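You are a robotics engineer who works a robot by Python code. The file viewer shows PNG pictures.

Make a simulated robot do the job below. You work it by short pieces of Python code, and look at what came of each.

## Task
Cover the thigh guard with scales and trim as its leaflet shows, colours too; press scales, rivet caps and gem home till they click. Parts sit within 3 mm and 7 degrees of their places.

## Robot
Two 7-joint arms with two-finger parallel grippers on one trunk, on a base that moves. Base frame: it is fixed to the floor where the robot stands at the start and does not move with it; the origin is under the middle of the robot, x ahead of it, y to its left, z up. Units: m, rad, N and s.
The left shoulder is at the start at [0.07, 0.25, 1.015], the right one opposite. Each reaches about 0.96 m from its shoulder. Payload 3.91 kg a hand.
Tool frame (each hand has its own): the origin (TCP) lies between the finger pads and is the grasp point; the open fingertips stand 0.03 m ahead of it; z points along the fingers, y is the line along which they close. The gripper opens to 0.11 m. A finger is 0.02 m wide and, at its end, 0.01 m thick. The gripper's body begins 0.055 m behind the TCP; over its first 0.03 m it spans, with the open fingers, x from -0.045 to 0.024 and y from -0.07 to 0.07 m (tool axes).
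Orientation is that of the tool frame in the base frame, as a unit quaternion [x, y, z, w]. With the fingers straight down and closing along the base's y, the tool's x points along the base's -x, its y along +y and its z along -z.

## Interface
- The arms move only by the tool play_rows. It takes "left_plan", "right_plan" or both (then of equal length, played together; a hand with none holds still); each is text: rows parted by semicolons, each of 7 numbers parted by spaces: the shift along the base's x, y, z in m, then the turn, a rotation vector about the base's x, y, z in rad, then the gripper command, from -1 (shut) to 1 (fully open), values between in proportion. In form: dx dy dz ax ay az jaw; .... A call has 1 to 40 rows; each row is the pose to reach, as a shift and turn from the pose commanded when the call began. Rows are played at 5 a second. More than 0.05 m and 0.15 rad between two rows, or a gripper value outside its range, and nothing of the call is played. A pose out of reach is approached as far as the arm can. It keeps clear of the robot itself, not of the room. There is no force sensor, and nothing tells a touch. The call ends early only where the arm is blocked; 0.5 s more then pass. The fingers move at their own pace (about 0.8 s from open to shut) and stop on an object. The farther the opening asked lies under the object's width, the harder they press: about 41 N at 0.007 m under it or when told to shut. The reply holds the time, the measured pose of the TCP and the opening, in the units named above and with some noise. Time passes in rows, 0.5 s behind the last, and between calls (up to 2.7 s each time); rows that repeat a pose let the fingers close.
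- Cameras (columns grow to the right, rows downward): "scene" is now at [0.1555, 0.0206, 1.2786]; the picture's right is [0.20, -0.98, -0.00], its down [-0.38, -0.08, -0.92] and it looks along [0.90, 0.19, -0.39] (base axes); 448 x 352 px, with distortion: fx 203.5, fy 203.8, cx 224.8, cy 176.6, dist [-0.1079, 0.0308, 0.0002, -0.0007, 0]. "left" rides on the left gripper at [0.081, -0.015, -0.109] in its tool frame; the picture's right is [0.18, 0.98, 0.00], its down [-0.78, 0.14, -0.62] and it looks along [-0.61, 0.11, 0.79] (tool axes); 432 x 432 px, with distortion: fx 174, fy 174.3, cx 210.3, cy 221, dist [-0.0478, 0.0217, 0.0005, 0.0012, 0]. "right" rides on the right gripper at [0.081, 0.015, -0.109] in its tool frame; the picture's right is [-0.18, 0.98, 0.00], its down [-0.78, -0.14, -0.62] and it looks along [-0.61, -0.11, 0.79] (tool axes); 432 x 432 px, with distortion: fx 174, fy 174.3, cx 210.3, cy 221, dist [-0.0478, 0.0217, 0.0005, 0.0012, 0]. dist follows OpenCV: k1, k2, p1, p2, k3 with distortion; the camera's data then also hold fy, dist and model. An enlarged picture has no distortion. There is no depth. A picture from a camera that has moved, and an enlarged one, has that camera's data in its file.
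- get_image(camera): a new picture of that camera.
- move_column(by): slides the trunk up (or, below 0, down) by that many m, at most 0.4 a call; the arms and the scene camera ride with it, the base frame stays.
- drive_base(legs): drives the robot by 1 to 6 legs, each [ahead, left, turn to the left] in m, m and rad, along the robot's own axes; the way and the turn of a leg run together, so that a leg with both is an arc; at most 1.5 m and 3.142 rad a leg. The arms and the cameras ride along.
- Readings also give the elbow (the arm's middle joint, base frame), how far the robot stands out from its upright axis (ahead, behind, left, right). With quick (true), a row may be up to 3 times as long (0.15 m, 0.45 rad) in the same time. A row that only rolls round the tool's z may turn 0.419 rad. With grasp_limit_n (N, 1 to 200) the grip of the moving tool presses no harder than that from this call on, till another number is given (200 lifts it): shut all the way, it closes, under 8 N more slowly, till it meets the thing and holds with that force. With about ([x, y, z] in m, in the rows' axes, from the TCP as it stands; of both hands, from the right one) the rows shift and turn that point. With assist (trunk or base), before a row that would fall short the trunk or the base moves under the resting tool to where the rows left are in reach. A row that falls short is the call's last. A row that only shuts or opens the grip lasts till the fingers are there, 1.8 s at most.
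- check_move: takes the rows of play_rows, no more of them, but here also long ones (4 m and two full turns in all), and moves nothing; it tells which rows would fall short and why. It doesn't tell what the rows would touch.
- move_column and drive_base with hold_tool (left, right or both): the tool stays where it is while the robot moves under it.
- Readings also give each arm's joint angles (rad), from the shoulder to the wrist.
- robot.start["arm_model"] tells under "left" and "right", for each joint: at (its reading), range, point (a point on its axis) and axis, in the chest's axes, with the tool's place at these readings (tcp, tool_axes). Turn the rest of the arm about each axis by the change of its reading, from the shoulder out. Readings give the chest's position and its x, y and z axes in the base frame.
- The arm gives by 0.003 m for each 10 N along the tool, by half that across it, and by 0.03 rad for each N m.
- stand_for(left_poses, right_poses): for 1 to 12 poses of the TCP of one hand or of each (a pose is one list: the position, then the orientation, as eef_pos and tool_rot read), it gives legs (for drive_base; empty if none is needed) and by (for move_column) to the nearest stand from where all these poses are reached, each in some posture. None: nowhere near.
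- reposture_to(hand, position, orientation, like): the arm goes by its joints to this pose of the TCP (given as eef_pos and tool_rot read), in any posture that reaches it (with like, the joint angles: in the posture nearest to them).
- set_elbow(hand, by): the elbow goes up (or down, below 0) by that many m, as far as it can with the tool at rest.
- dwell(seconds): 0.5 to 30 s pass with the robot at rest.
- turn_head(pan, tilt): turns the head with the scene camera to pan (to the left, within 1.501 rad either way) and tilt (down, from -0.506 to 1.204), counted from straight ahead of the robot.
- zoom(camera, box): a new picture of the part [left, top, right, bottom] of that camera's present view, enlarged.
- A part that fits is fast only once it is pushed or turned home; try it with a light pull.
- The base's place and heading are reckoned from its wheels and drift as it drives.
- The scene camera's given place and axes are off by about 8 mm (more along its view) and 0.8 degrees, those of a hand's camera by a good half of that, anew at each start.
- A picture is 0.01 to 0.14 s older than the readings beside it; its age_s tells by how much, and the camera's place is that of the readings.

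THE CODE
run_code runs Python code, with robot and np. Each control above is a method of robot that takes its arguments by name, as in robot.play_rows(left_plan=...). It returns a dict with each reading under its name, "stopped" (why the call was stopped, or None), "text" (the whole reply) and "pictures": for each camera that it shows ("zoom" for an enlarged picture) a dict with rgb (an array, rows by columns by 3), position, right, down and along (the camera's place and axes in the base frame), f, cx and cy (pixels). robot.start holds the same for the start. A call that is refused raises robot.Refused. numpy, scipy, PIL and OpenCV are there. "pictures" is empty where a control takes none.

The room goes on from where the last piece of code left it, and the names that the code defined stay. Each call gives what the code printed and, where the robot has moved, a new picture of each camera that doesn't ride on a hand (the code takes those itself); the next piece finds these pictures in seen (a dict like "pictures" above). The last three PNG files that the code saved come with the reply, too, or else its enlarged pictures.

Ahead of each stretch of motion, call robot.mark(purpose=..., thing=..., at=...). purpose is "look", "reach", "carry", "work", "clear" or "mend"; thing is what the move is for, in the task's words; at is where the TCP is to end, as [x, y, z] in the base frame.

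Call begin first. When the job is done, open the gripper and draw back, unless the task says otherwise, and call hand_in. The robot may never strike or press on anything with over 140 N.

Request:
begin()

```text
The code runs in /workdir/runs/start0.
time: 0.0
left_eef_pos: [0.6874, 0.2223, 1.0629]
left_tool_rot: [-0.001, 1.0, 0.0, -0.001]
left_grip_width: 0.1098
left_joint angles: [1.784, 0.51, -1.269, 1.199, 1.602, -2.012, 0.726]
left_elbow: [0.4199, 0.4288, 1.0949]
right_eef_pos: [0.4553, -0.2083, 1.1484]
right_tool_rot: [-0.001, 1.0, 0.0, 0.0]
right_grip_width: 0.11
right_joint angles: [2.112, 0.77, -1.349, 1.827, -0.997, 2.011, -1.908]
right_elbow: [0.3253, -0.5145, 1.1773]
trunk travel left (down, up): [-0.45, 0.49]
robot x, y, heading: [0.0018, 0.0026, 0.002]
stands out: [0.745, 0.29, 0.511, 0.592]
chest position: [0.0037, 0.0, 1.0136]
chest axes: [[1.0, 0.0, -0.0041], [0.0, 1.0, 0.0002], [0.0041, -0.0002, 1.0]]
head pan, tilt: [0.204, 0.394]
at 0 s; pictures: scene
```

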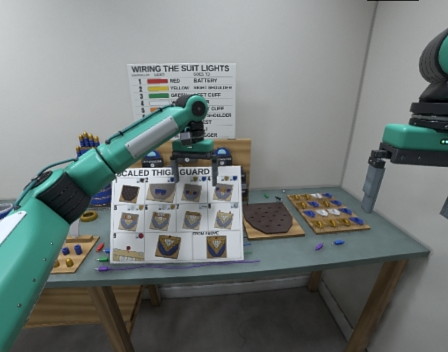

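```python
import cv2, json
from PIL import Image
print({k:v for k,v in robot.start.items() if k not in('pictures','text','arm_model')})
print(robot.start['arm_model'])
p=robot.start['pictures']['scene']
print({k:v for k,v in p.items() if k!='rgb'})
def sv(pic,name,scale=1):
    im=pic['rgb'] if isinstance(pic,dict) else pic
    im=np.asarray(im).astype(np.uint8)
    if scale!=1: im=cv2.resize(im,None,fx=scale,fy=scale,interpolation=cv2.INTER_CUBIC)
    Image.fromarray(im).save(name)
z1=robot.zoom(camera='scene',box=[100,155,255,275])['pictures']['zoom']
print({k:v for k,v in z1.items() if k!='rgb'}, z1['rgb'].shape)
z2=robot.zoom(camera='scene',box=[235,170,385,270])['pictures']['zoom']
z3=robot.zoom(camera='scene',box=[0,180,130,300])['pictures']['zoom']
```

```text
{'stopped': None, 'time': 0.0, 'left_eef_pos': [0.6874, 0.2223, 1.0629], 'left_tool_rot': [-0.001, 1.0, 0.0, -0.001], 'left_grip_width': 0.1098, 'left_joint angles': [1.784, 0.51, -1.269, 1.199, 1.602, -2.012, 0.726], 'left_elbow': [0.4199, 0.4288, 1.0949], 'right_eef_pos': [0.4553, -0.2083, 1.1484], 'right_tool_rot': [-0.001, 1.0, 0.0, 0.0], 'right_grip_width': 0.11, 'right_joint angles': [2.112, 0.77, -1.349, 1.827, -0.997, 2.011, -1.908], 'right_elbow': [0.3253, -0.5145, 1.1773], 'trunk travel left (down, up)': [-0.45, 0.49], 'robot x, y, heading': [0.0018, 0.0026, 0.002], 'stands out': [0.745, 0.29, 0.511, 0.592], 'chest position': [0.0037, 0.0, 1.0136], 'chest axes': [[1.0, 0.0, -0.0041], [0.0, 1.0, 0.0002], [0.0041, -0.0002, 1.0]], 'head pan, tilt': [0.204, 0.394]}
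{'left': {'at': [1.7839, 0.50929, -1.26938, 1.19922, 1.60291, -2.01236, 0.72641], 'range': [[-1.15192, 2.96706], [-0.40143, 2.56563], [-2.56563, 2.56563], [0.03491, 2.51327], [-2.86234, 2.86234], [-2.00713, 2.00713], [-3.00197, 3.00197]], 'point': [[0.0658, 0.1746, 0.0006], [0.0658, 0.2502, 0.0006], [0.1681, 0.3087, 0.0231], [0.4146, 0.4286, 0.0836], [0.5074, 0.3727, 0.1354], [0.6769, 0.2218, 0.2441], [0.6773, 0.2218, 0.1891]], 'axis': [[0.0, -1.0, 0.0002], [-0.2155, 0.0002, 0.9765], [-0.8525, -0.4876, -0.1881], [0.3471, -0.2593, -0.9013], [-0.6736, 0.5997, -0.432], [-0.6633, -0.7483, -0.0045], [-0.0068, 0.0, 1.0]], 'slides': [False, False, False, False, False, False, False], 'tcp': [0.6782, 0.2218, 0.0541], 'tool_axes': [[-1.0, -0.0012, -0.0068], [-0.0012, 1.0, 0.0], [0.0068, 0.0, -1.0]]}, 'right': {'at': [2.11132, 0.76917, -1.34949, 1.82666, -0.99676, 2.0101, -1.90747], 'range': [[-1.15192, 2.96706], [-0.40143, 2.56563], [-2.56563, 2.56563], [0.03491, 2.51327], [-2.86234, 2.86234], [-2.00713, 2.00713], [-3.00197, 3.00197]], 'point': [[0.0658, -0.1742, 0.0006], [0.0658, -0.2498, 0.0007], [0.1395, -0.3333, 0.0453], [0.3209, -0.514, 0.1604], [0.3702, -0.4227, 0.2209], [0.4447, -0.2078, 0.3285], [0.4451, -0.2078, 0.2735]], 'axis': [[0.0, -1.0, 0.0002], [0.5181, -0.0002, -0.8553], [0.6145, -0.6955, 0.3724], [-0.6361, -0.1575, 0.7554], [0.2959, 0.8543, 0.4273], [-0.9438, 0.3304, -0.007], [0.0073, -0.0002, -1.0]], 'slides': [False, False, False, False, False, False, False], 'tcp': [0.4461, -0.2078, 0.1385], 'tool_axes': [[-1.0, 0.0001, -0.0073], [0.0001, 1.0, -0.0002], [0.0073, -0.0002, -1.0]]}}
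{'position': array([0.1555, 0.0206, 1.2786]), 'right': array([ 0.2036, -0.9791, -0.001 ]), 'down': array([-0.3796, -0.078 , -0.9219]), 'along': array([ 0.9025,  0.1881, -0.3875]), 'f': 203.5, 'cx': 224.8, 'cy': 176.6, 'fy': 203.8, 'dist': array([-0.1079,  0.0308,  0.0002, -0.0007,  0.    ]), 'model': 'radial', 'age_s': 0.082}
{'position': array([0.1555, 0.0206, 1.2786]), 'right': array([ 0.2036, -0.9791, -0.001 ]), 'down': array([-0.3796, -0.078 , -0.9219]), 'along': array([ 0.9025,  0.1881, -0.3875]), 'f': 557.6, 'cx': 362.8, 'cy': 63.7, 'age_s': 0.082} (352, 448, 3)
at 0 s; pictures: 002_zoom.png, 003_zoom.png, 004_zoom.png
```

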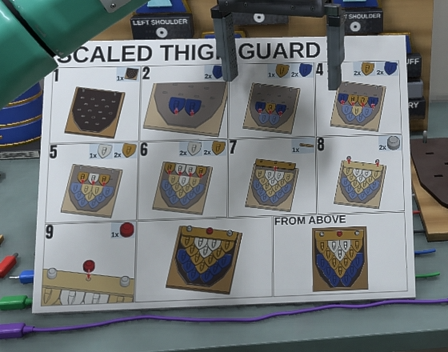

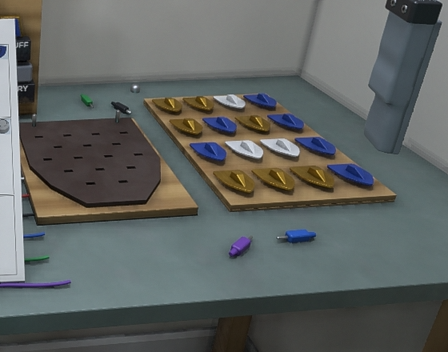

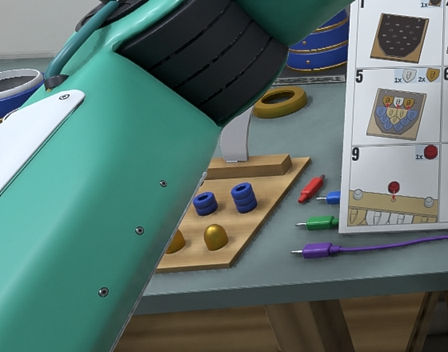

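```python
def zm(cam,box): return robot.zoom(camera=cam,box=[float(b) for b in box])['pictures']['zoom']
def gi(cam): return robot.get_image(camera=cam)['pictures'][cam]
a=zm('scene',[112,178,180,232]); b=zm('scene',[176,178,244,232]); c=zm('scene',[108,218,178,273]); d=zm('scene',[170,218,244,273])
print(a['rgb'].shape,b['rgb'].shape,c['rgb'].shape,d['rgb'].shape)
def tile(ps,n=2):
    ims=[np.asarray(p['rgb'] if isinstance(p,dict) else p) for p in ps]
    h=max(i.shape[0] for i in ims); w=max(i.shape[1] for i in ims)
    rows=(len(ims)+n-1)//n
    out=np.zeros((rows*h,n*w,3),np.uint8)
    for k,i in enumerate(ims):
        out[(k//n)*h:(k//n)*h+i.shape[0],(k%n)*w:(k%n)*w+i.shape[1]]=i
    return out
sv(tile([a,b,c,d]),'leaf.png',1.5)
L=gi('left'); R=gi('right')
sv(L,'l.png',2); sv(R,'r.png',2)
for p in (L,R): print({k:v for k,v in p.items() if k!='rgb'})
```

```text
(352, 448, 3) (352, 448, 3) (352, 448, 3) (352, 448, 3)
{'position': array([0.6081, 0.2086, 1.1725]), 'right': array([-1.783e-01,  9.840e-01,  2.000e-04]), 'down': array([0.7761, 0.1405, 0.6148]), 'along': array([ 0.6049,  0.1098, -0.7886]), 'f': 174.0, 'cx': 210.3, 'cy': 221.0, 'fy': 174.3, 'dist': array([-0.0478,  0.0217,  0.0005,  0.0012,  0.    ]), 'model': 'radial', 'age_s': 0.075}
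{'position': array([ 0.3753, -0.1937,  1.2584]), 'right': array([ 0.1783,  0.984 , -0.    ]), 'down': array([ 0.7766, -0.1407,  0.6141]), 'along': array([ 0.6043, -0.1095, -0.7892]), 'f': 174.0, 'cx': 210.3, 'cy': 221.0, 'fy': 174.3, 'dist': array([-0.0478,  0.0217,  0.0005,  0.0012,  0.    ]), 'model': 'radial', 'age_s': 0.068}
at 0 s; pictures: leaf.png, l.png, r.png
```

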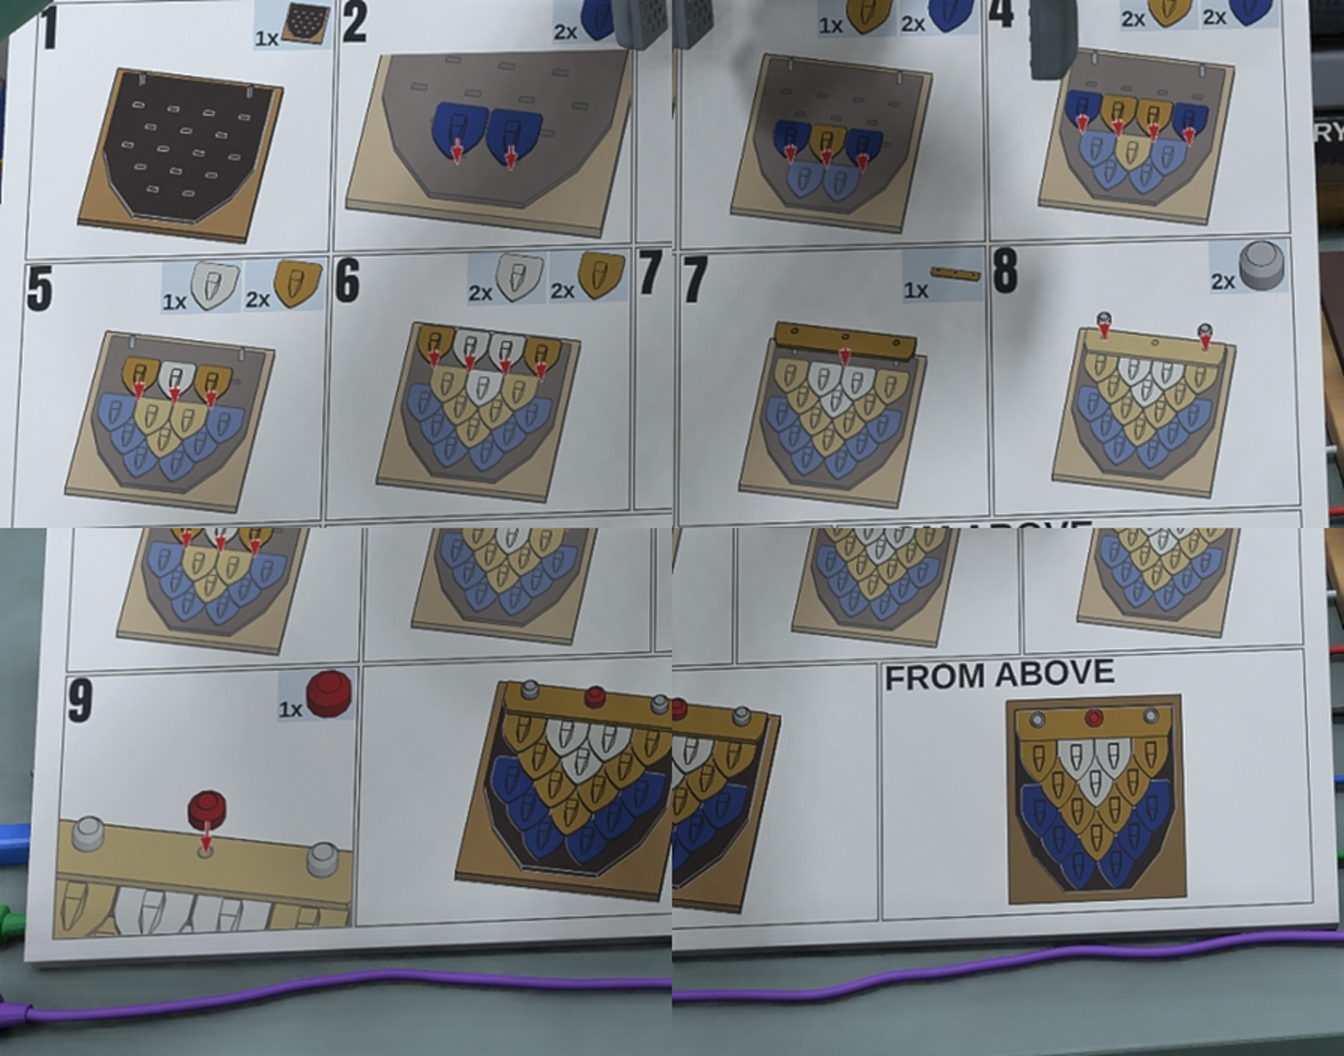

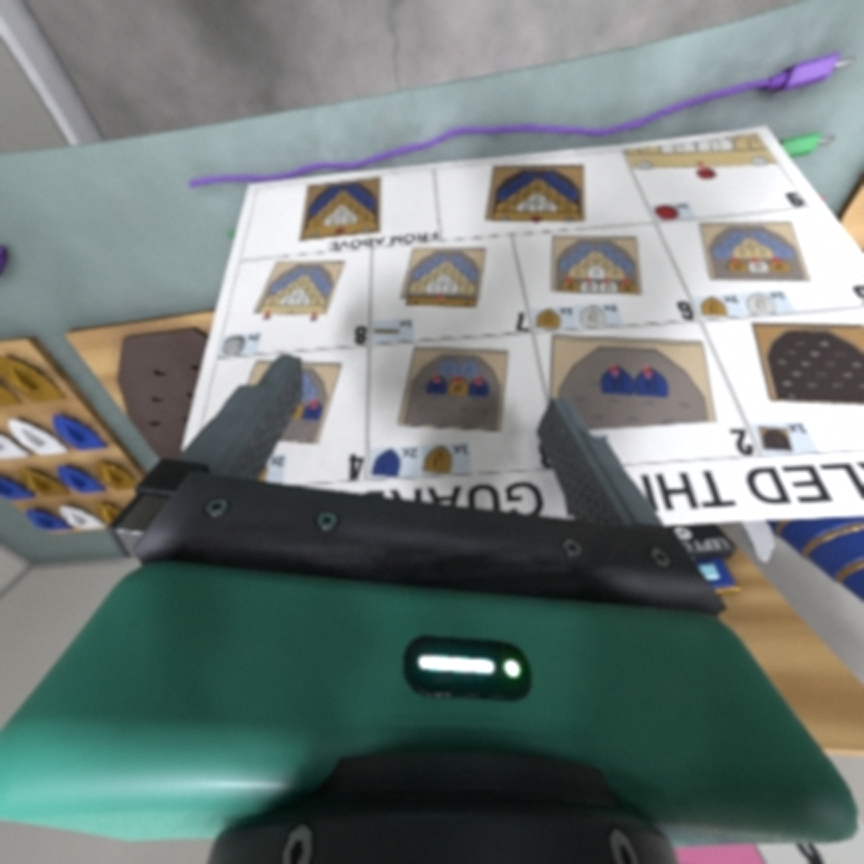

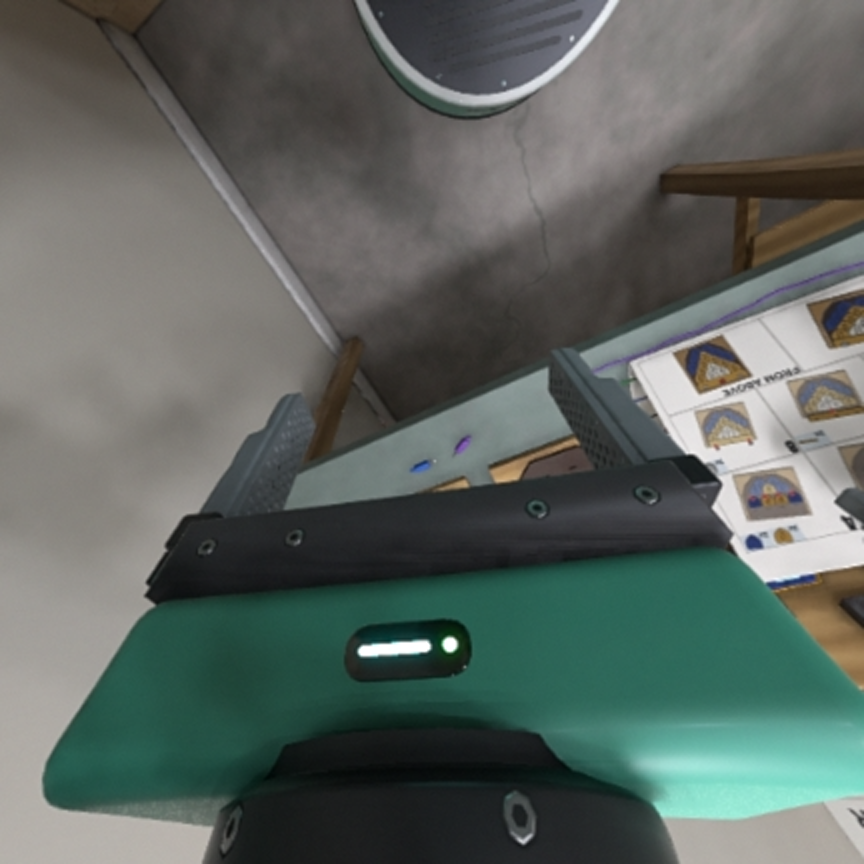

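```python
a=zm('scene',[238,180,312,238]); b=zm('scene',[285,180,375,250]); c=zm('scene',[230,140,330,215]); d=zm('scene',[0,120,135,240])
sv(tile([a,b,c,d]),'a.png',1.5)
s=gi('scene'); sv(s,'s.png',3)
```

```text
at 0 s; pictures: a.png, s.png
```

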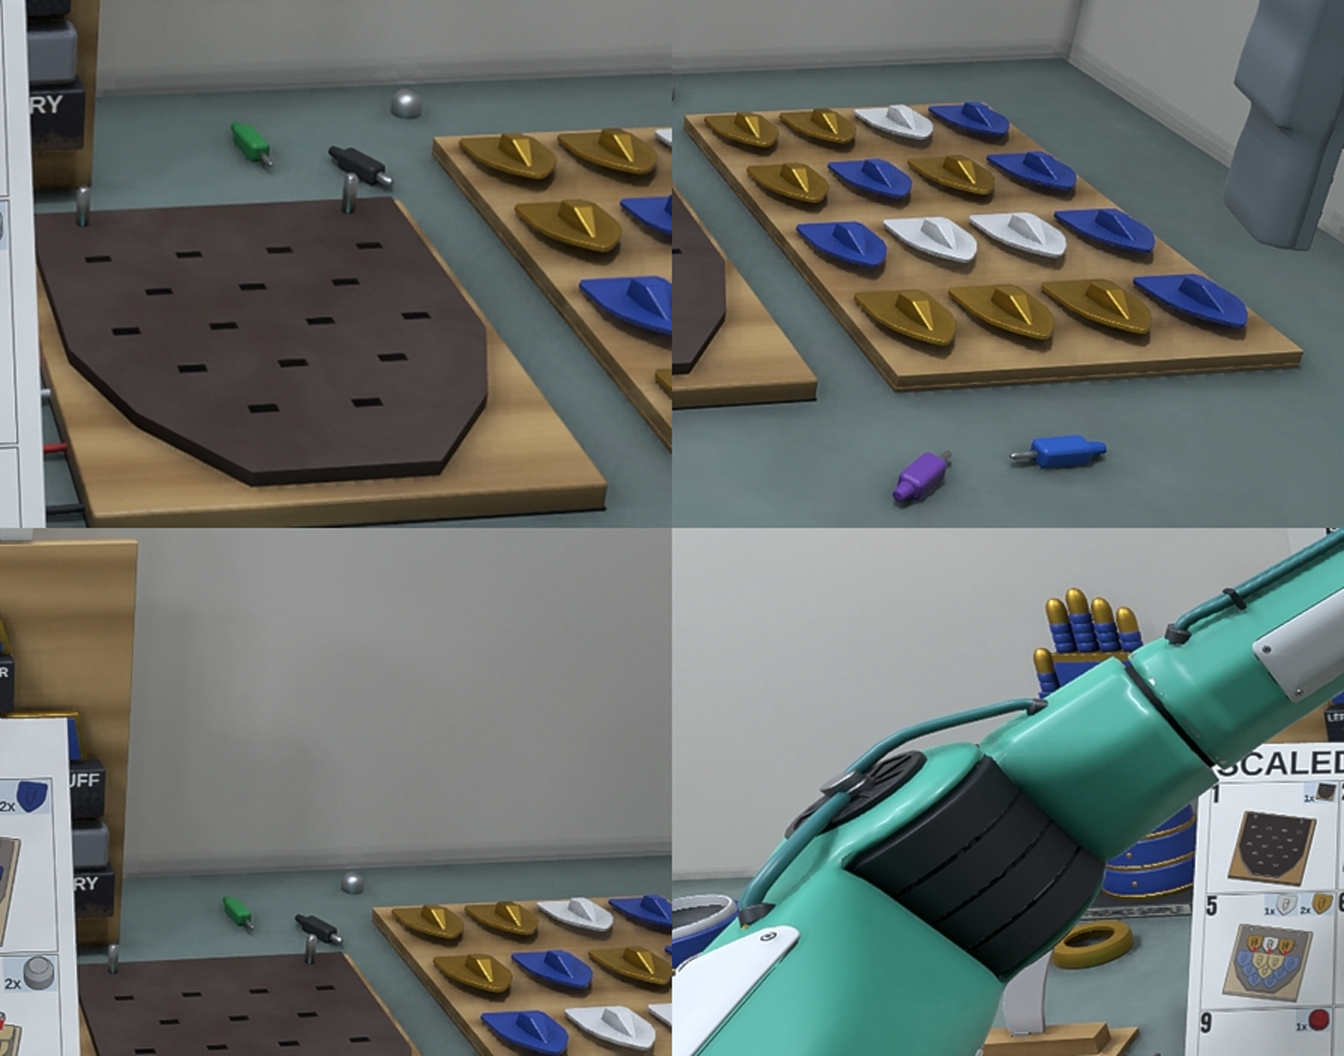

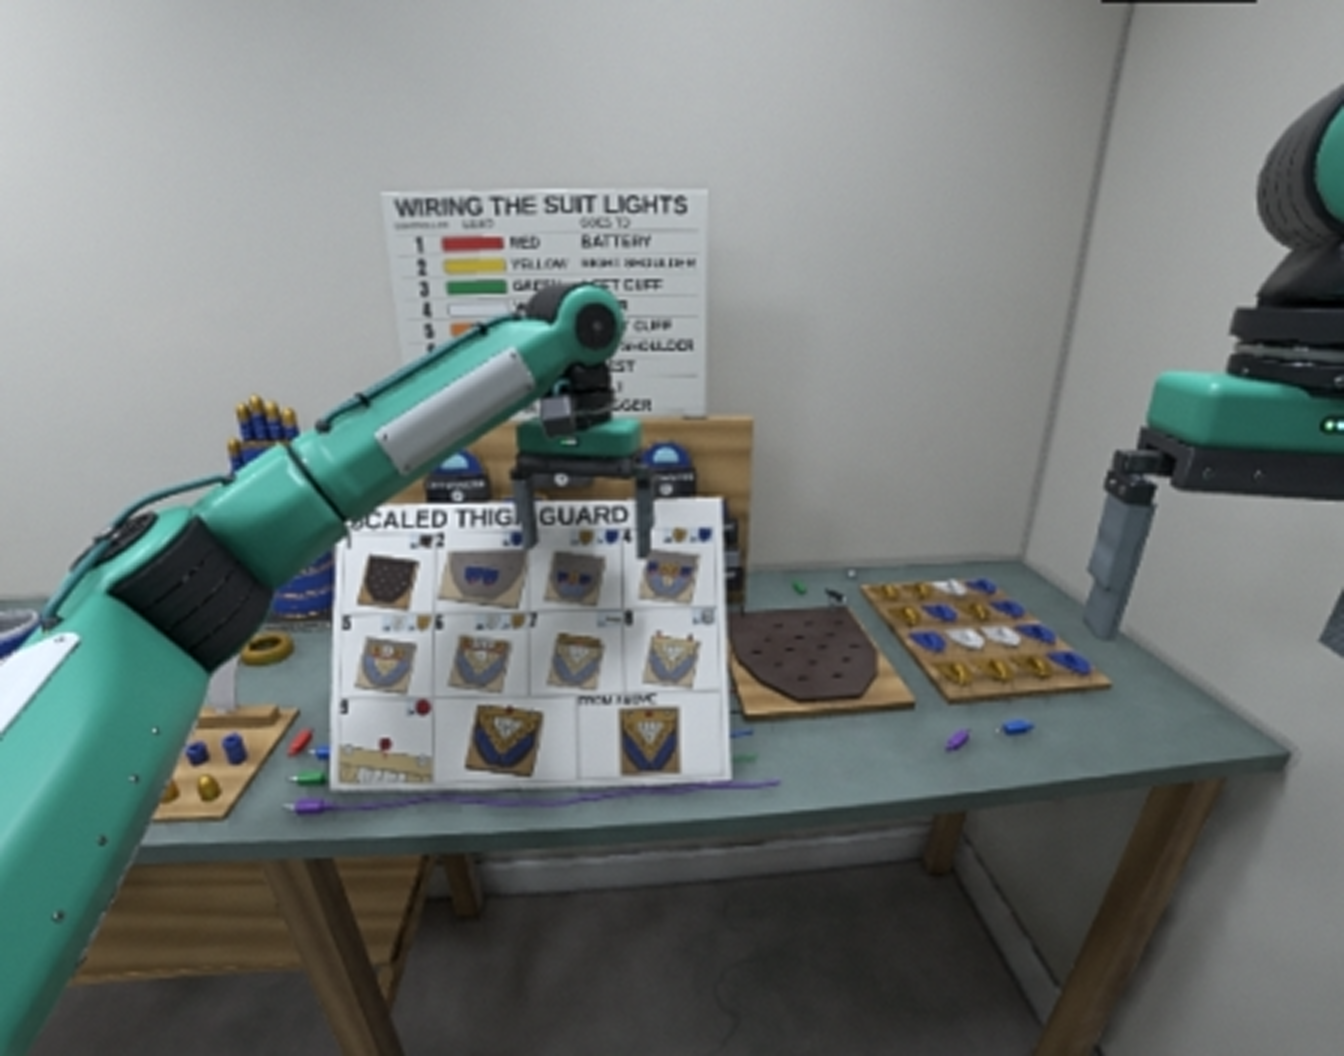

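```python
def Kof(p): return np.array([[p['f'],0,p['cx']],[0,p.get('fy',p['f']),p['cy']],[0,0,1.]])
def Rof(p): return np.array([p['right'],p['down'],p['along']],float).T
def ray(p,u,v):
    if 'dist' in p:
        x=cv2.undistortPointsIter(np.array([[[u,v]]],float),Kof(p),np.asarray(p['dist'],float),None,None,(3,50,1e-9))[0,0]
    else: x=[(u-p['cx'])/p['f'],(v-p['cy'])/p['f']]
    d=Rof(p)@np.array([x[0],x[1],1.]); return np.array(p['position'],float),d/np.linalg.norm(d)
def onz(p,u,v,z):
    o,d=ray(p,u,v); return o+d*(z-o[2])/d[2]
def proj(p,X):
    X=np.atleast_2d(np.array(X,float)); c=(X-p['position'])@Rof(p)
    return cv2.projectPoints(c,np.zeros(3),np.zeros(3),Kof(p),np.asarray(p.get('dist',np.zeros(5)),float))[0][:,0,:]
def tri(obs):
    A=np.zeros((3,3));b=np.zeros(3);rs=[ray(*o) for o in obs]
    for o,d in rs:
        M=np.eye(3)-np.outer(d,d);A+=M;b+=M@o
    X=np.linalg.solve(A,b)
    return X,[float(np.linalg.norm(np.cross(X-o,d))) for o,d in rs]
np.set_printoptions(precision=4,suppress=True,linewidth=160)
S=s
print('purple plug',tri([(S,958/3,740/3),(R,462/2,445/2)]))
print('blue plug',tri([(S,1017/3,728/3),(R,421/2,466/2)]))
print('leaflet BR',tri([(S,731/3,784/3),(R,630/2,362/2),(L,247/2,184/2)]))
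print('leaflet BL',tri([(S,331/3,793/3),(L,768/2,126/2)]))
print('leaflet TR',tri([(S,722/3,497/3),(R,775/2,581/2)]))
print('board FR',tri([(S,914/3,703/3),(R,489/2,467/2),(L,67/2,332/2)]))
print('wire end',tri([(S,778/3,783/3),(L,191/2,183/2)]))
lz=zm('left',[0,130,140,290]); rz=zm('right',[180,170,340,270]); 
sv(tile([lz,rz]),'a.png',1.5)
```

```text
purple plug (array([ 0.7515, -0.1916,  0.7882]), [0.0028964919221320254, 0.0028964919221318567])
blue plug (array([ 0.79  , -0.2702,  0.784 ]), [0.0029906152500753557, 0.00299061525007555])
leaflet BR (array([0.6367, 0.061 , 0.7951]), [0.0062669542345395995, 0.00516925174506374, 0.0043636369362158095])
leaflet BL (array([0.5287, 0.4751, 0.7896]), [0.007242019329560591, 0.007242019329560798])
leaflet TR (array([0.7466, 0.0943, 1.0715]), [0.005527829309837655, 0.005527829309837454])
board FR (array([ 0.8058, -0.1499,  0.7979]), [0.0057566336881036285, 0.0020666679825894064, 0.006926345245528547])
wire end (array([0.6468, 0.0089, 0.7898]), [0.0030733396342563757, 0.0030733396342564564])
at 0 s; pictures: a.png
```

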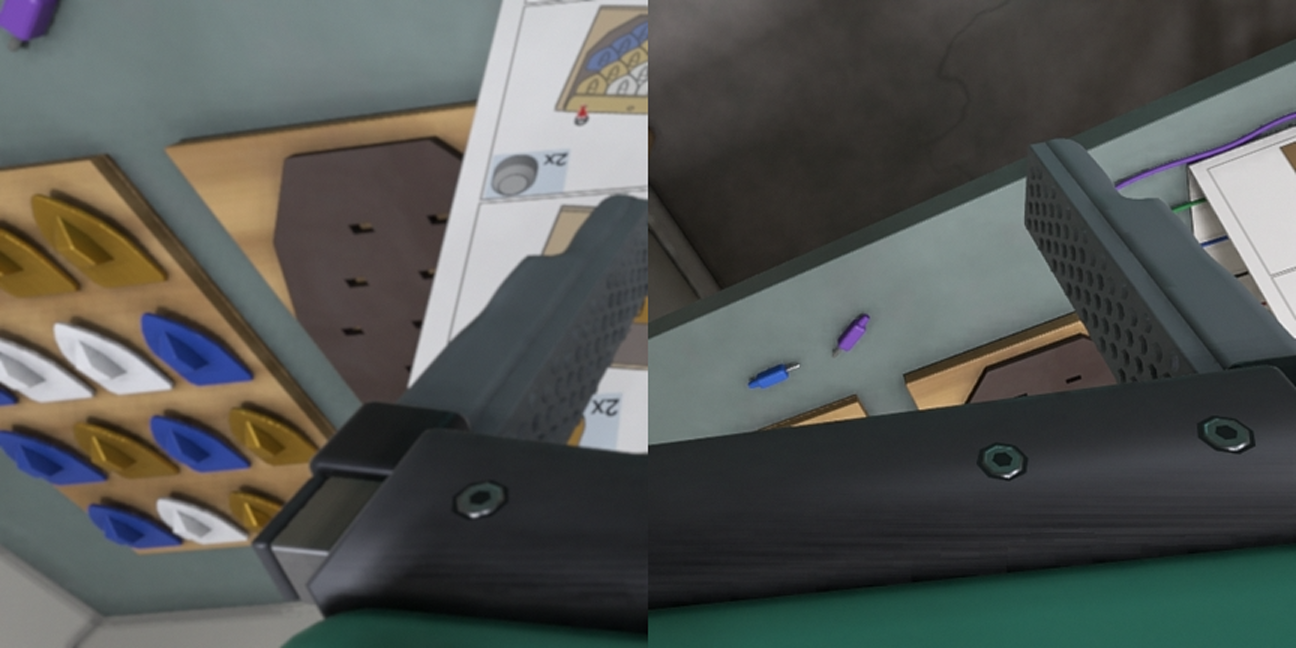

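```python
def topview(p,z,xr,yr,res=0.002,frame=None,grid=None):
    # image up = +x, left=+y. frame=(origin xy, yaw)
    xs=np.arange(xr[1],xr[0],-res); ys=np.arange(yr[1],yr[0],-res)
    X,Y=np.meshgrid(xs,ys,indexing='ij')
    if frame is not None:
        (ox,oy),a=frame; X,Y=ox+np.cos(a)*X-np.sin(a)*Y, oy+np.sin(a)*X+np.cos(a)*Y
    P=np.stack([X,Y,np.full_like(X,z)],-1).reshape(-1,3)
    c=(P-p['position'])@Rof(p)
    x=c[:,0]/c[:,2];y=c[:,1]/c[:,2]
    k=np.asarray(p.get('dist',np.zeros(5)),float); r2=x*x+y*y
    rad=1+k[0]*r2+k[1]*r2*r2+k[4]*r2**3
    xd=x*rad+2*k[2]*x*y+k[3]*(r2+2*x*x); yd=y*rad+k[2]*(r2+2*y*y)+2*k[3]*x*y
    u=xd*p['f']+p['cx']; v=yd*p.get('fy',p['f'])+p['cy']
    u[c[:,2]<=0.01]=-100
    im=cv2.remap(np.asarray(p['rgb']).astype(np.uint8),u.reshape(X.shape).astype(np.float32),v.reshape(X.shape).astype(np.float32),cv2.INTER_CUBIC)
    if grid:
        im=im.copy()
        for gx in np.arange(np.ceil(xr[0]/grid),np.floor(xr[1]/grid)+1)*grid:
            r=int(round((xr[1]-gx)/res)); 
            if 0<=r<im.shape[0]:
                im[r,::3]=(255,255,0); cv2.putText(im,'%.3g'%gx,(2,r-2),0,0.4,(255,60,60),1)
        for gy in np.arange(np.ceil(yr[0]/grid),np.floor(yr[1]/grid)+1)*grid:
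            cc=int(round((yr[1]-gy)/res)); 
            if 0<=cc<im.shape[1]:
                im[::3,cc]=(255,255,0); cv2.putText(im,'%.3g'%gy,(cc+2,12),0,0.4,(255,60,60),1)
    return im
sv(topview(S,0.785,(0.2,1.5),(-0.9,1.1),0.0016,grid=0.1),'a.png')
for nm,uv in dict(tableFR=(1288/3,752/3),tableBR=(1025/3,560/3),frontL=(150/3,850/3),backM=(750/3,567/3)).items(): print(nm,onz(S,*uv,0.785))
```

```text
tableFR [ 0.7919 -0.5841  0.785 ]
tableBR [ 1.2945 -0.432   0.785 ]
frontL [0.423  0.5938 0.785 ]
backM [1.1616 0.0893 0.785 ]
at 0 s; pictures: a.png
```

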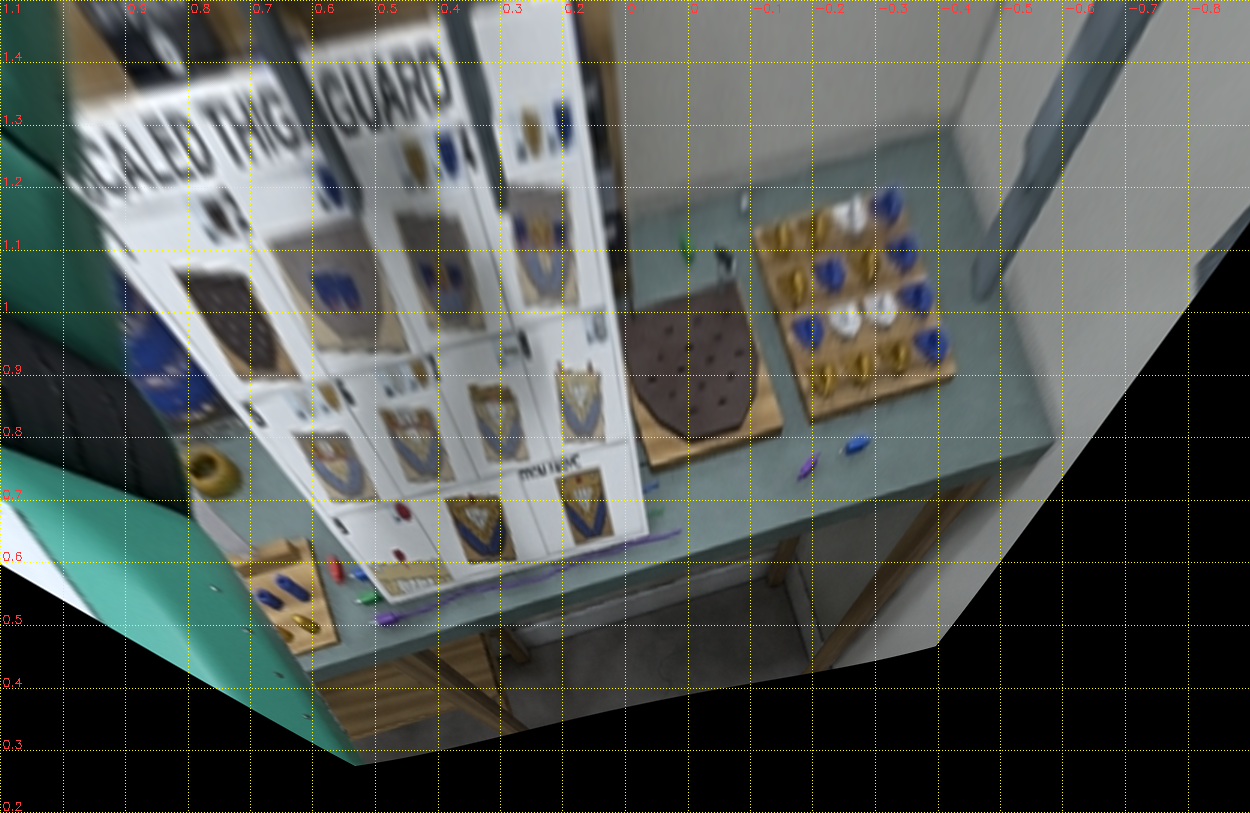

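```python
from scipy.spatial.transform import Rotation as Rot
TH=0.30
U=np.array([np.cos(TH),np.sin(TH),0]);V=np.array([-np.sin(TH),np.cos(TH),0])
def uv(X): return np.array([X@U,X@V,X[2]])
def xy(u,v,z): return u*U+v*V+np.array([0,0,z])
print('G of GUARD',tri([(S,549/3,518/3),(L,521/2,497/2)]))
print('8',tri([(S,630/3,622/3),(L,360/2,333/2)]))
print('2',tri([(S,440/3,540/3),(L,735/2,441/2)]))
print('gem icon',tri([(S,423/3,708/3),(L,666/2,213/2)]))
def onu(p,a,b,u):
    o,d=ray(p,a,b); return uv(o+d*(u-o@U)/(d@U))
print('board BR',uv(onz(S,744/3,604/3,0.785)))
for u in (1.0,1.05,1.1): print('board TR',onu(S,753/3,417/3,u),'poster',onu(S,708/3,189/3,u),'gauntlet',onu(S,255/3,397/3,u-0.1))
for u in (.72,.76,.8): print('leaf top',onu(S,722/3,497/3,u),onu(S,340/3,508/3,u))
print('wall corner',uv(onz(S,1025/3,560/3,0.785)), uv(onz(S,1288/3,752/3,0.785)), uv(onz(S,1045/3,1040/3,0.0)), uv(onz(S,955/3,885/3,0.0)))
print('base front',onz(R,470/2,116/2,0.1),onz(R,470/2,116/2,0.25))
def qdown(yaw): return (Rot.from_rotvec([0,0,yaw])*Rot.from_quat([0,1,0,0])).as_quat()
poses=[list(xy(u,v,z))+list(qdown(TH)) for u,v,z in [(0.78,-0.29,0.84),(0.97,-0.2,0.84),(0.97,-0.63,0.84),(0.78,-0.63,0.84),(0.97,-0.63,0.92),(0.9,0.0,0.84)]]
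print(robot.stand_for(right_poses=poses)['text'])
```

```text
G of GUARD (array([0.7528, 0.2939, 1.0248]), [0.0035823449620694192, 0.0035823449620692497])
8 (array([0.7038, 0.1832, 0.9312]), [0.0010068374864391884, 0.0010068374864392027])
2 (array([0.691 , 0.3971, 1.0189]), [0.005745260124813857, 0.005745260124814055])
gem icon (array([0.5971, 0.3891, 0.8637]), [0.00501012816346618, 0.005010128163466466])
board BR [ 1.0039 -0.2201  0.785 ]
board TR [ 1.     -0.2192  1.0912] poster [ 1.     -0.1497  1.3858] gauntlet [0.9    0.4069 1.1568]
board TR [ 1.05   -0.2306  1.0802] poster [ 1.05   -0.157   1.3922] gauntlet [0.95   0.436  1.1486]
board TR [ 1.1    -0.242   1.0691] poster [ 1.1    -0.1643  1.3985] gauntlet [1.     0.465  1.1404]
leaf top [ 0.72   -0.1275  1.0733] [0.72   0.2456 1.0761]
leaf top [ 0.76   -0.1347  1.0588] [0.76   0.2648 1.0618]
leaf top [ 0.8    -0.1418  1.0443] [0.8    0.284  1.0475]
wall corner [ 1.1091 -0.7953  0.785 ] [ 0.5839 -0.792   0.785 ] [ 0.6754 -0.7699  0.    ] [ 1.0044 -0.761   0.    ]
base front [ 0.2777 -0.0526  0.1   ] [ 0.2903 -0.0709  0.25  ]
legs: [[0.375, 0.0, 0.0], [0.0, 0.0, 0.262]]
by: 0.0
at 0 s; pictures: scene
```

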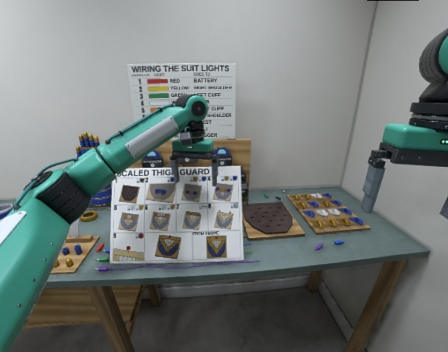

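```python
robot.mark(purpose='look',thing='trim, rivet caps and gem',at=robot.start['right_eef_pos'])
r=robot.turn_head(pan=1.0,tilt=0.45)
print(r['text'])
S1=gi('scene'); sv(S1,'s.png',3)
```

```text
time: 1.5
left_eef_pos: [0.6876, 0.2224, 1.0629]
left_tool_rot: [-0.001, 1.0, 0.0, -0.001]
left_grip_width: 0.1098
left_joint angles: [1.784, 0.508, -1.269, 1.197, 1.602, -2.014, 0.726]
left_elbow: [0.4199, 0.4288, 1.0949]
right_eef_pos: [0.4556, -0.2087, 1.1486]
right_tool_rot: [-0.001, 1.0, 0.0, 0.0]
right_grip_width: 0.11
right_joint angles: [2.112, 0.77, -1.349, 1.826, -0.997, 2.011, -1.909]
right_elbow: [0.3253, -0.5145, 1.1773]
trunk travel left (down, up): [-0.45, 0.49]
robot x, y, heading: [0.0018, 0.0026, 0.002]
stands out: [0.745, 0.29, 0.511, 0.592]
chest position: [0.0037, 0.0, 1.0136]
chest axes: [[1.0, 0.0, -0.0041], [0.0, 1.0, 0.0002], [0.0041, -0.0002, 1.0]]
head pan, tilt: [0.997, 0.452]
at 2 s; pictures: scene, s.png
```

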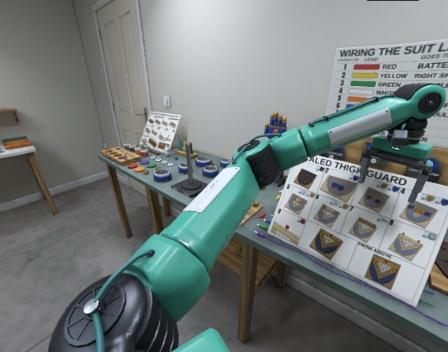

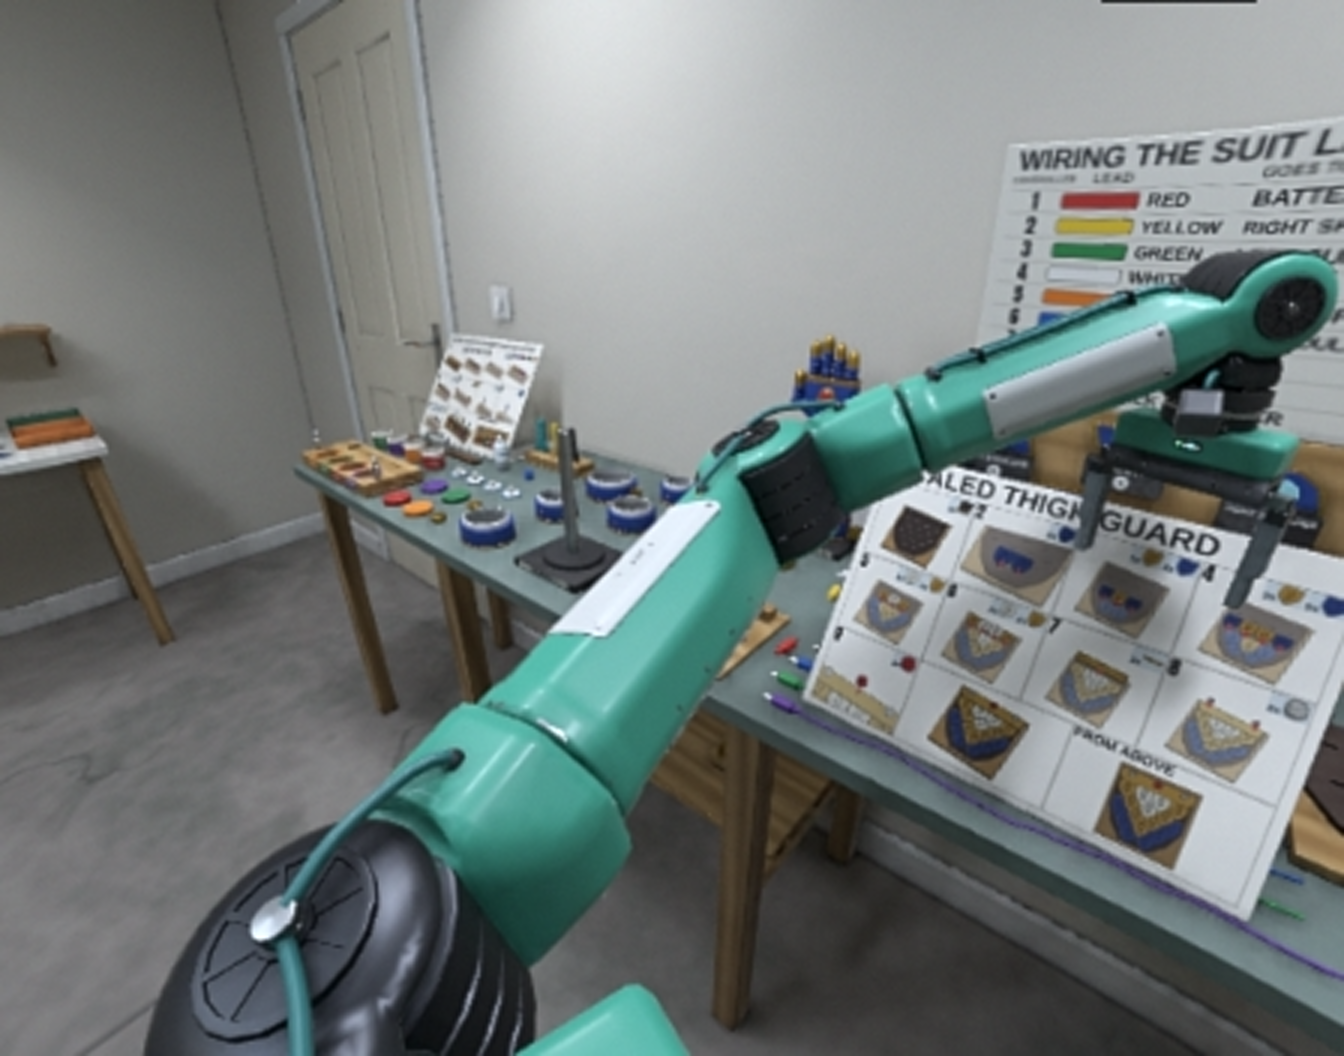

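```python
a=zm('scene',[95,105,190,185]); b=zm('scene',[145,135,240,210]); c=zm('scene',[225,160,310,250]); d=zm('scene',[0,100,75,170])
sv(tile([a,b,c,d]),'a.png',1.5)
```

```text
at 2 s; pictures: a.png
```

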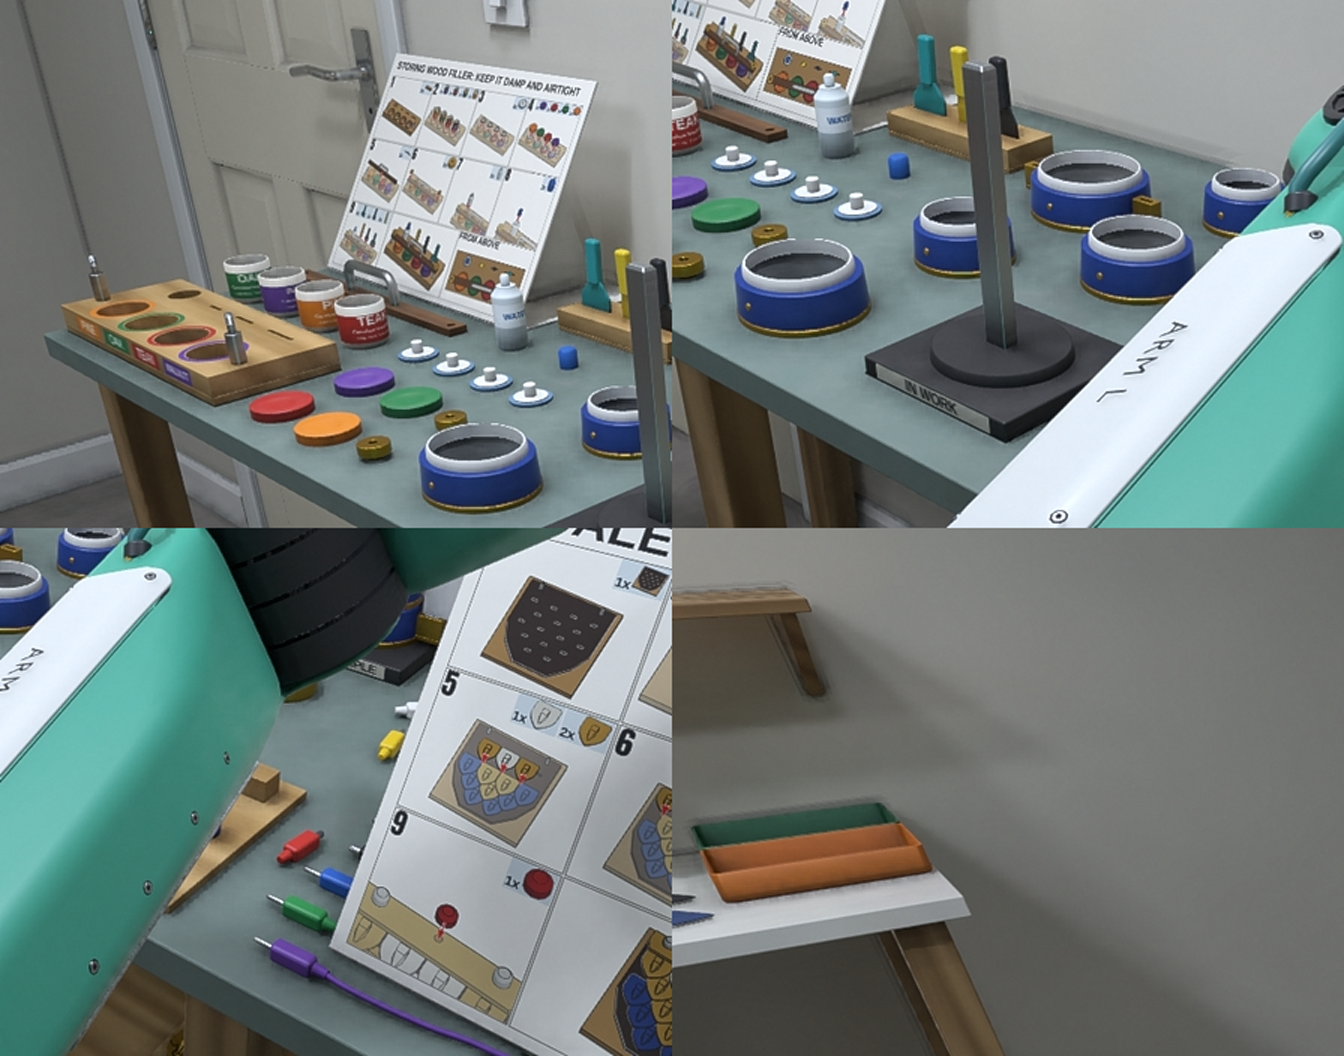

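```python
def fmt(rows): return '; '.join(' '.join('%.5f'%x for x in r) for r in rows)
rows=[[-0.13*s,0,0,0,0,0,1] for s in (0.15,0.45,0.75,0.93,1)]
print(robot.check_move(left_plan=fmt(rows))['text'])
```

```text
every row is in reach
at 2 s; pictures: scene
```

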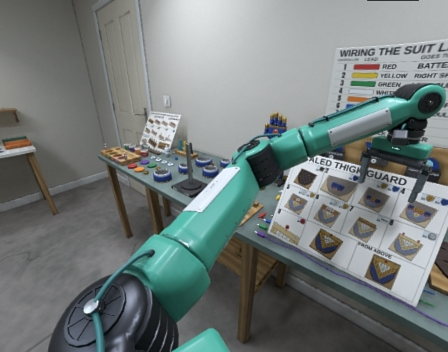

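```python
robot.mark(purpose='clear',thing='leaflet',at=[0.557,0.222,1.213])
r=robot.play_rows(left_plan=fmt(rows)); print(r['stopped'],r['left_eef_pos'],r['left_elbow'])
r=robot.move_column(by=0.15); print(r['stopped'],r['left_eef_pos'],r['right_eef_pos'])
robot.mark(purpose='reach',thing='thigh guard and scales',at=list(xy(0.765,-0.32,1.30)))
r=robot.drive_base(legs=[[0.322,-0.062,0.298]]); print(r['text'])
r=robot.turn_head(pan=-0.5,tilt=0.85); print(r['text'])
S=gi('scene'); L=gi('left'); R=gi('right')
sv(S,'s.png',3); sv(L['rgb'][::-1,::-1],'l.png',2); sv(R['rgb'][::-1,::-1],'r.png',2)
```

```text
None [0.5546, 0.2235, 1.065] [0.3434, 0.5094, 1.1485]
None [0.5561, 0.224, 1.215] [0.4566, -0.2088, 1.2982]
time: 8.6
left_eef_pos: [0.7888, 0.3605, 1.2167]
left_tool_rot: [-0.149, 0.989, 0.0, 0.001]
left_grip_width: 0.1098
left_joint angles: [2.03, 0.757, -1.557, 1.7, 1.953, -1.847, 1.0]
left_elbow: [0.5053, 0.5736, 1.3017]
right_eef_pos: [0.8203, -0.0795, 1.3003]
right_tool_rot: [-0.148, 0.989, 0.0, 0.001]
right_grip_width: 0.11
right_joint angles: [2.112, 0.77, -1.349, 1.827, -0.995, 2.011, -1.906]
right_elbow: [0.7911, -0.4104, 1.3262]
trunk travel left (down, up): [-0.6, 0.34]
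robot x, y, heading: [0.326, -0.0157, 0.299]
stands out: [0.607, 0.29, 0.583, 0.592]
chest position: [0.3297, -0.0134, 1.1646]
chest axes: [[0.9557, 0.2944, -0.0025], [-0.2944, 0.9557, 0.0], [0.0024, 0.0008, 1.0]]
head pan, tilt: [0.998, 0.452]
time: 10.6
left_eef_pos: [0.7917, 0.3617, 1.2143]
left_tool_rot: [-0.149, 0.989, 0.0, 0.0]
left_grip_width: 0.1098
left_joint angles: [2.03, 0.756, -1.557, 1.698, 1.953, -1.847, 0.998]
left_elbow: [0.5053, 0.5736, 1.3017]
right_eef_pos: [0.8217, -0.08, 1.2996]
right_tool_rot: [-0.148, 0.989, 0.0, 0.0]
right_grip_width: 0.11
right_joint angles: [2.112, 0.77, -1.349, 1.826, -0.995, 2.012, -1.908]
right_elbow: [0.7886, -0.4097, 1.3231]
trunk travel left (down, up): [-0.6, 0.34]
robot x, y, heading: [0.3258, -0.0157, 0.299]
stands out: [0.61, 0.29, 0.583, 0.592]
chest position: [0.3303, -0.0127, 1.1643]
chest axes: [[0.9557, 0.2942, -0.0037], [-0.2942, 0.9557, 0.0], [0.0035, 0.0011, 1.0]]
head pan, tilt: [-0.501, 0.852]
at 11 s; pictures: scene, s.png, l.png, r.png
```

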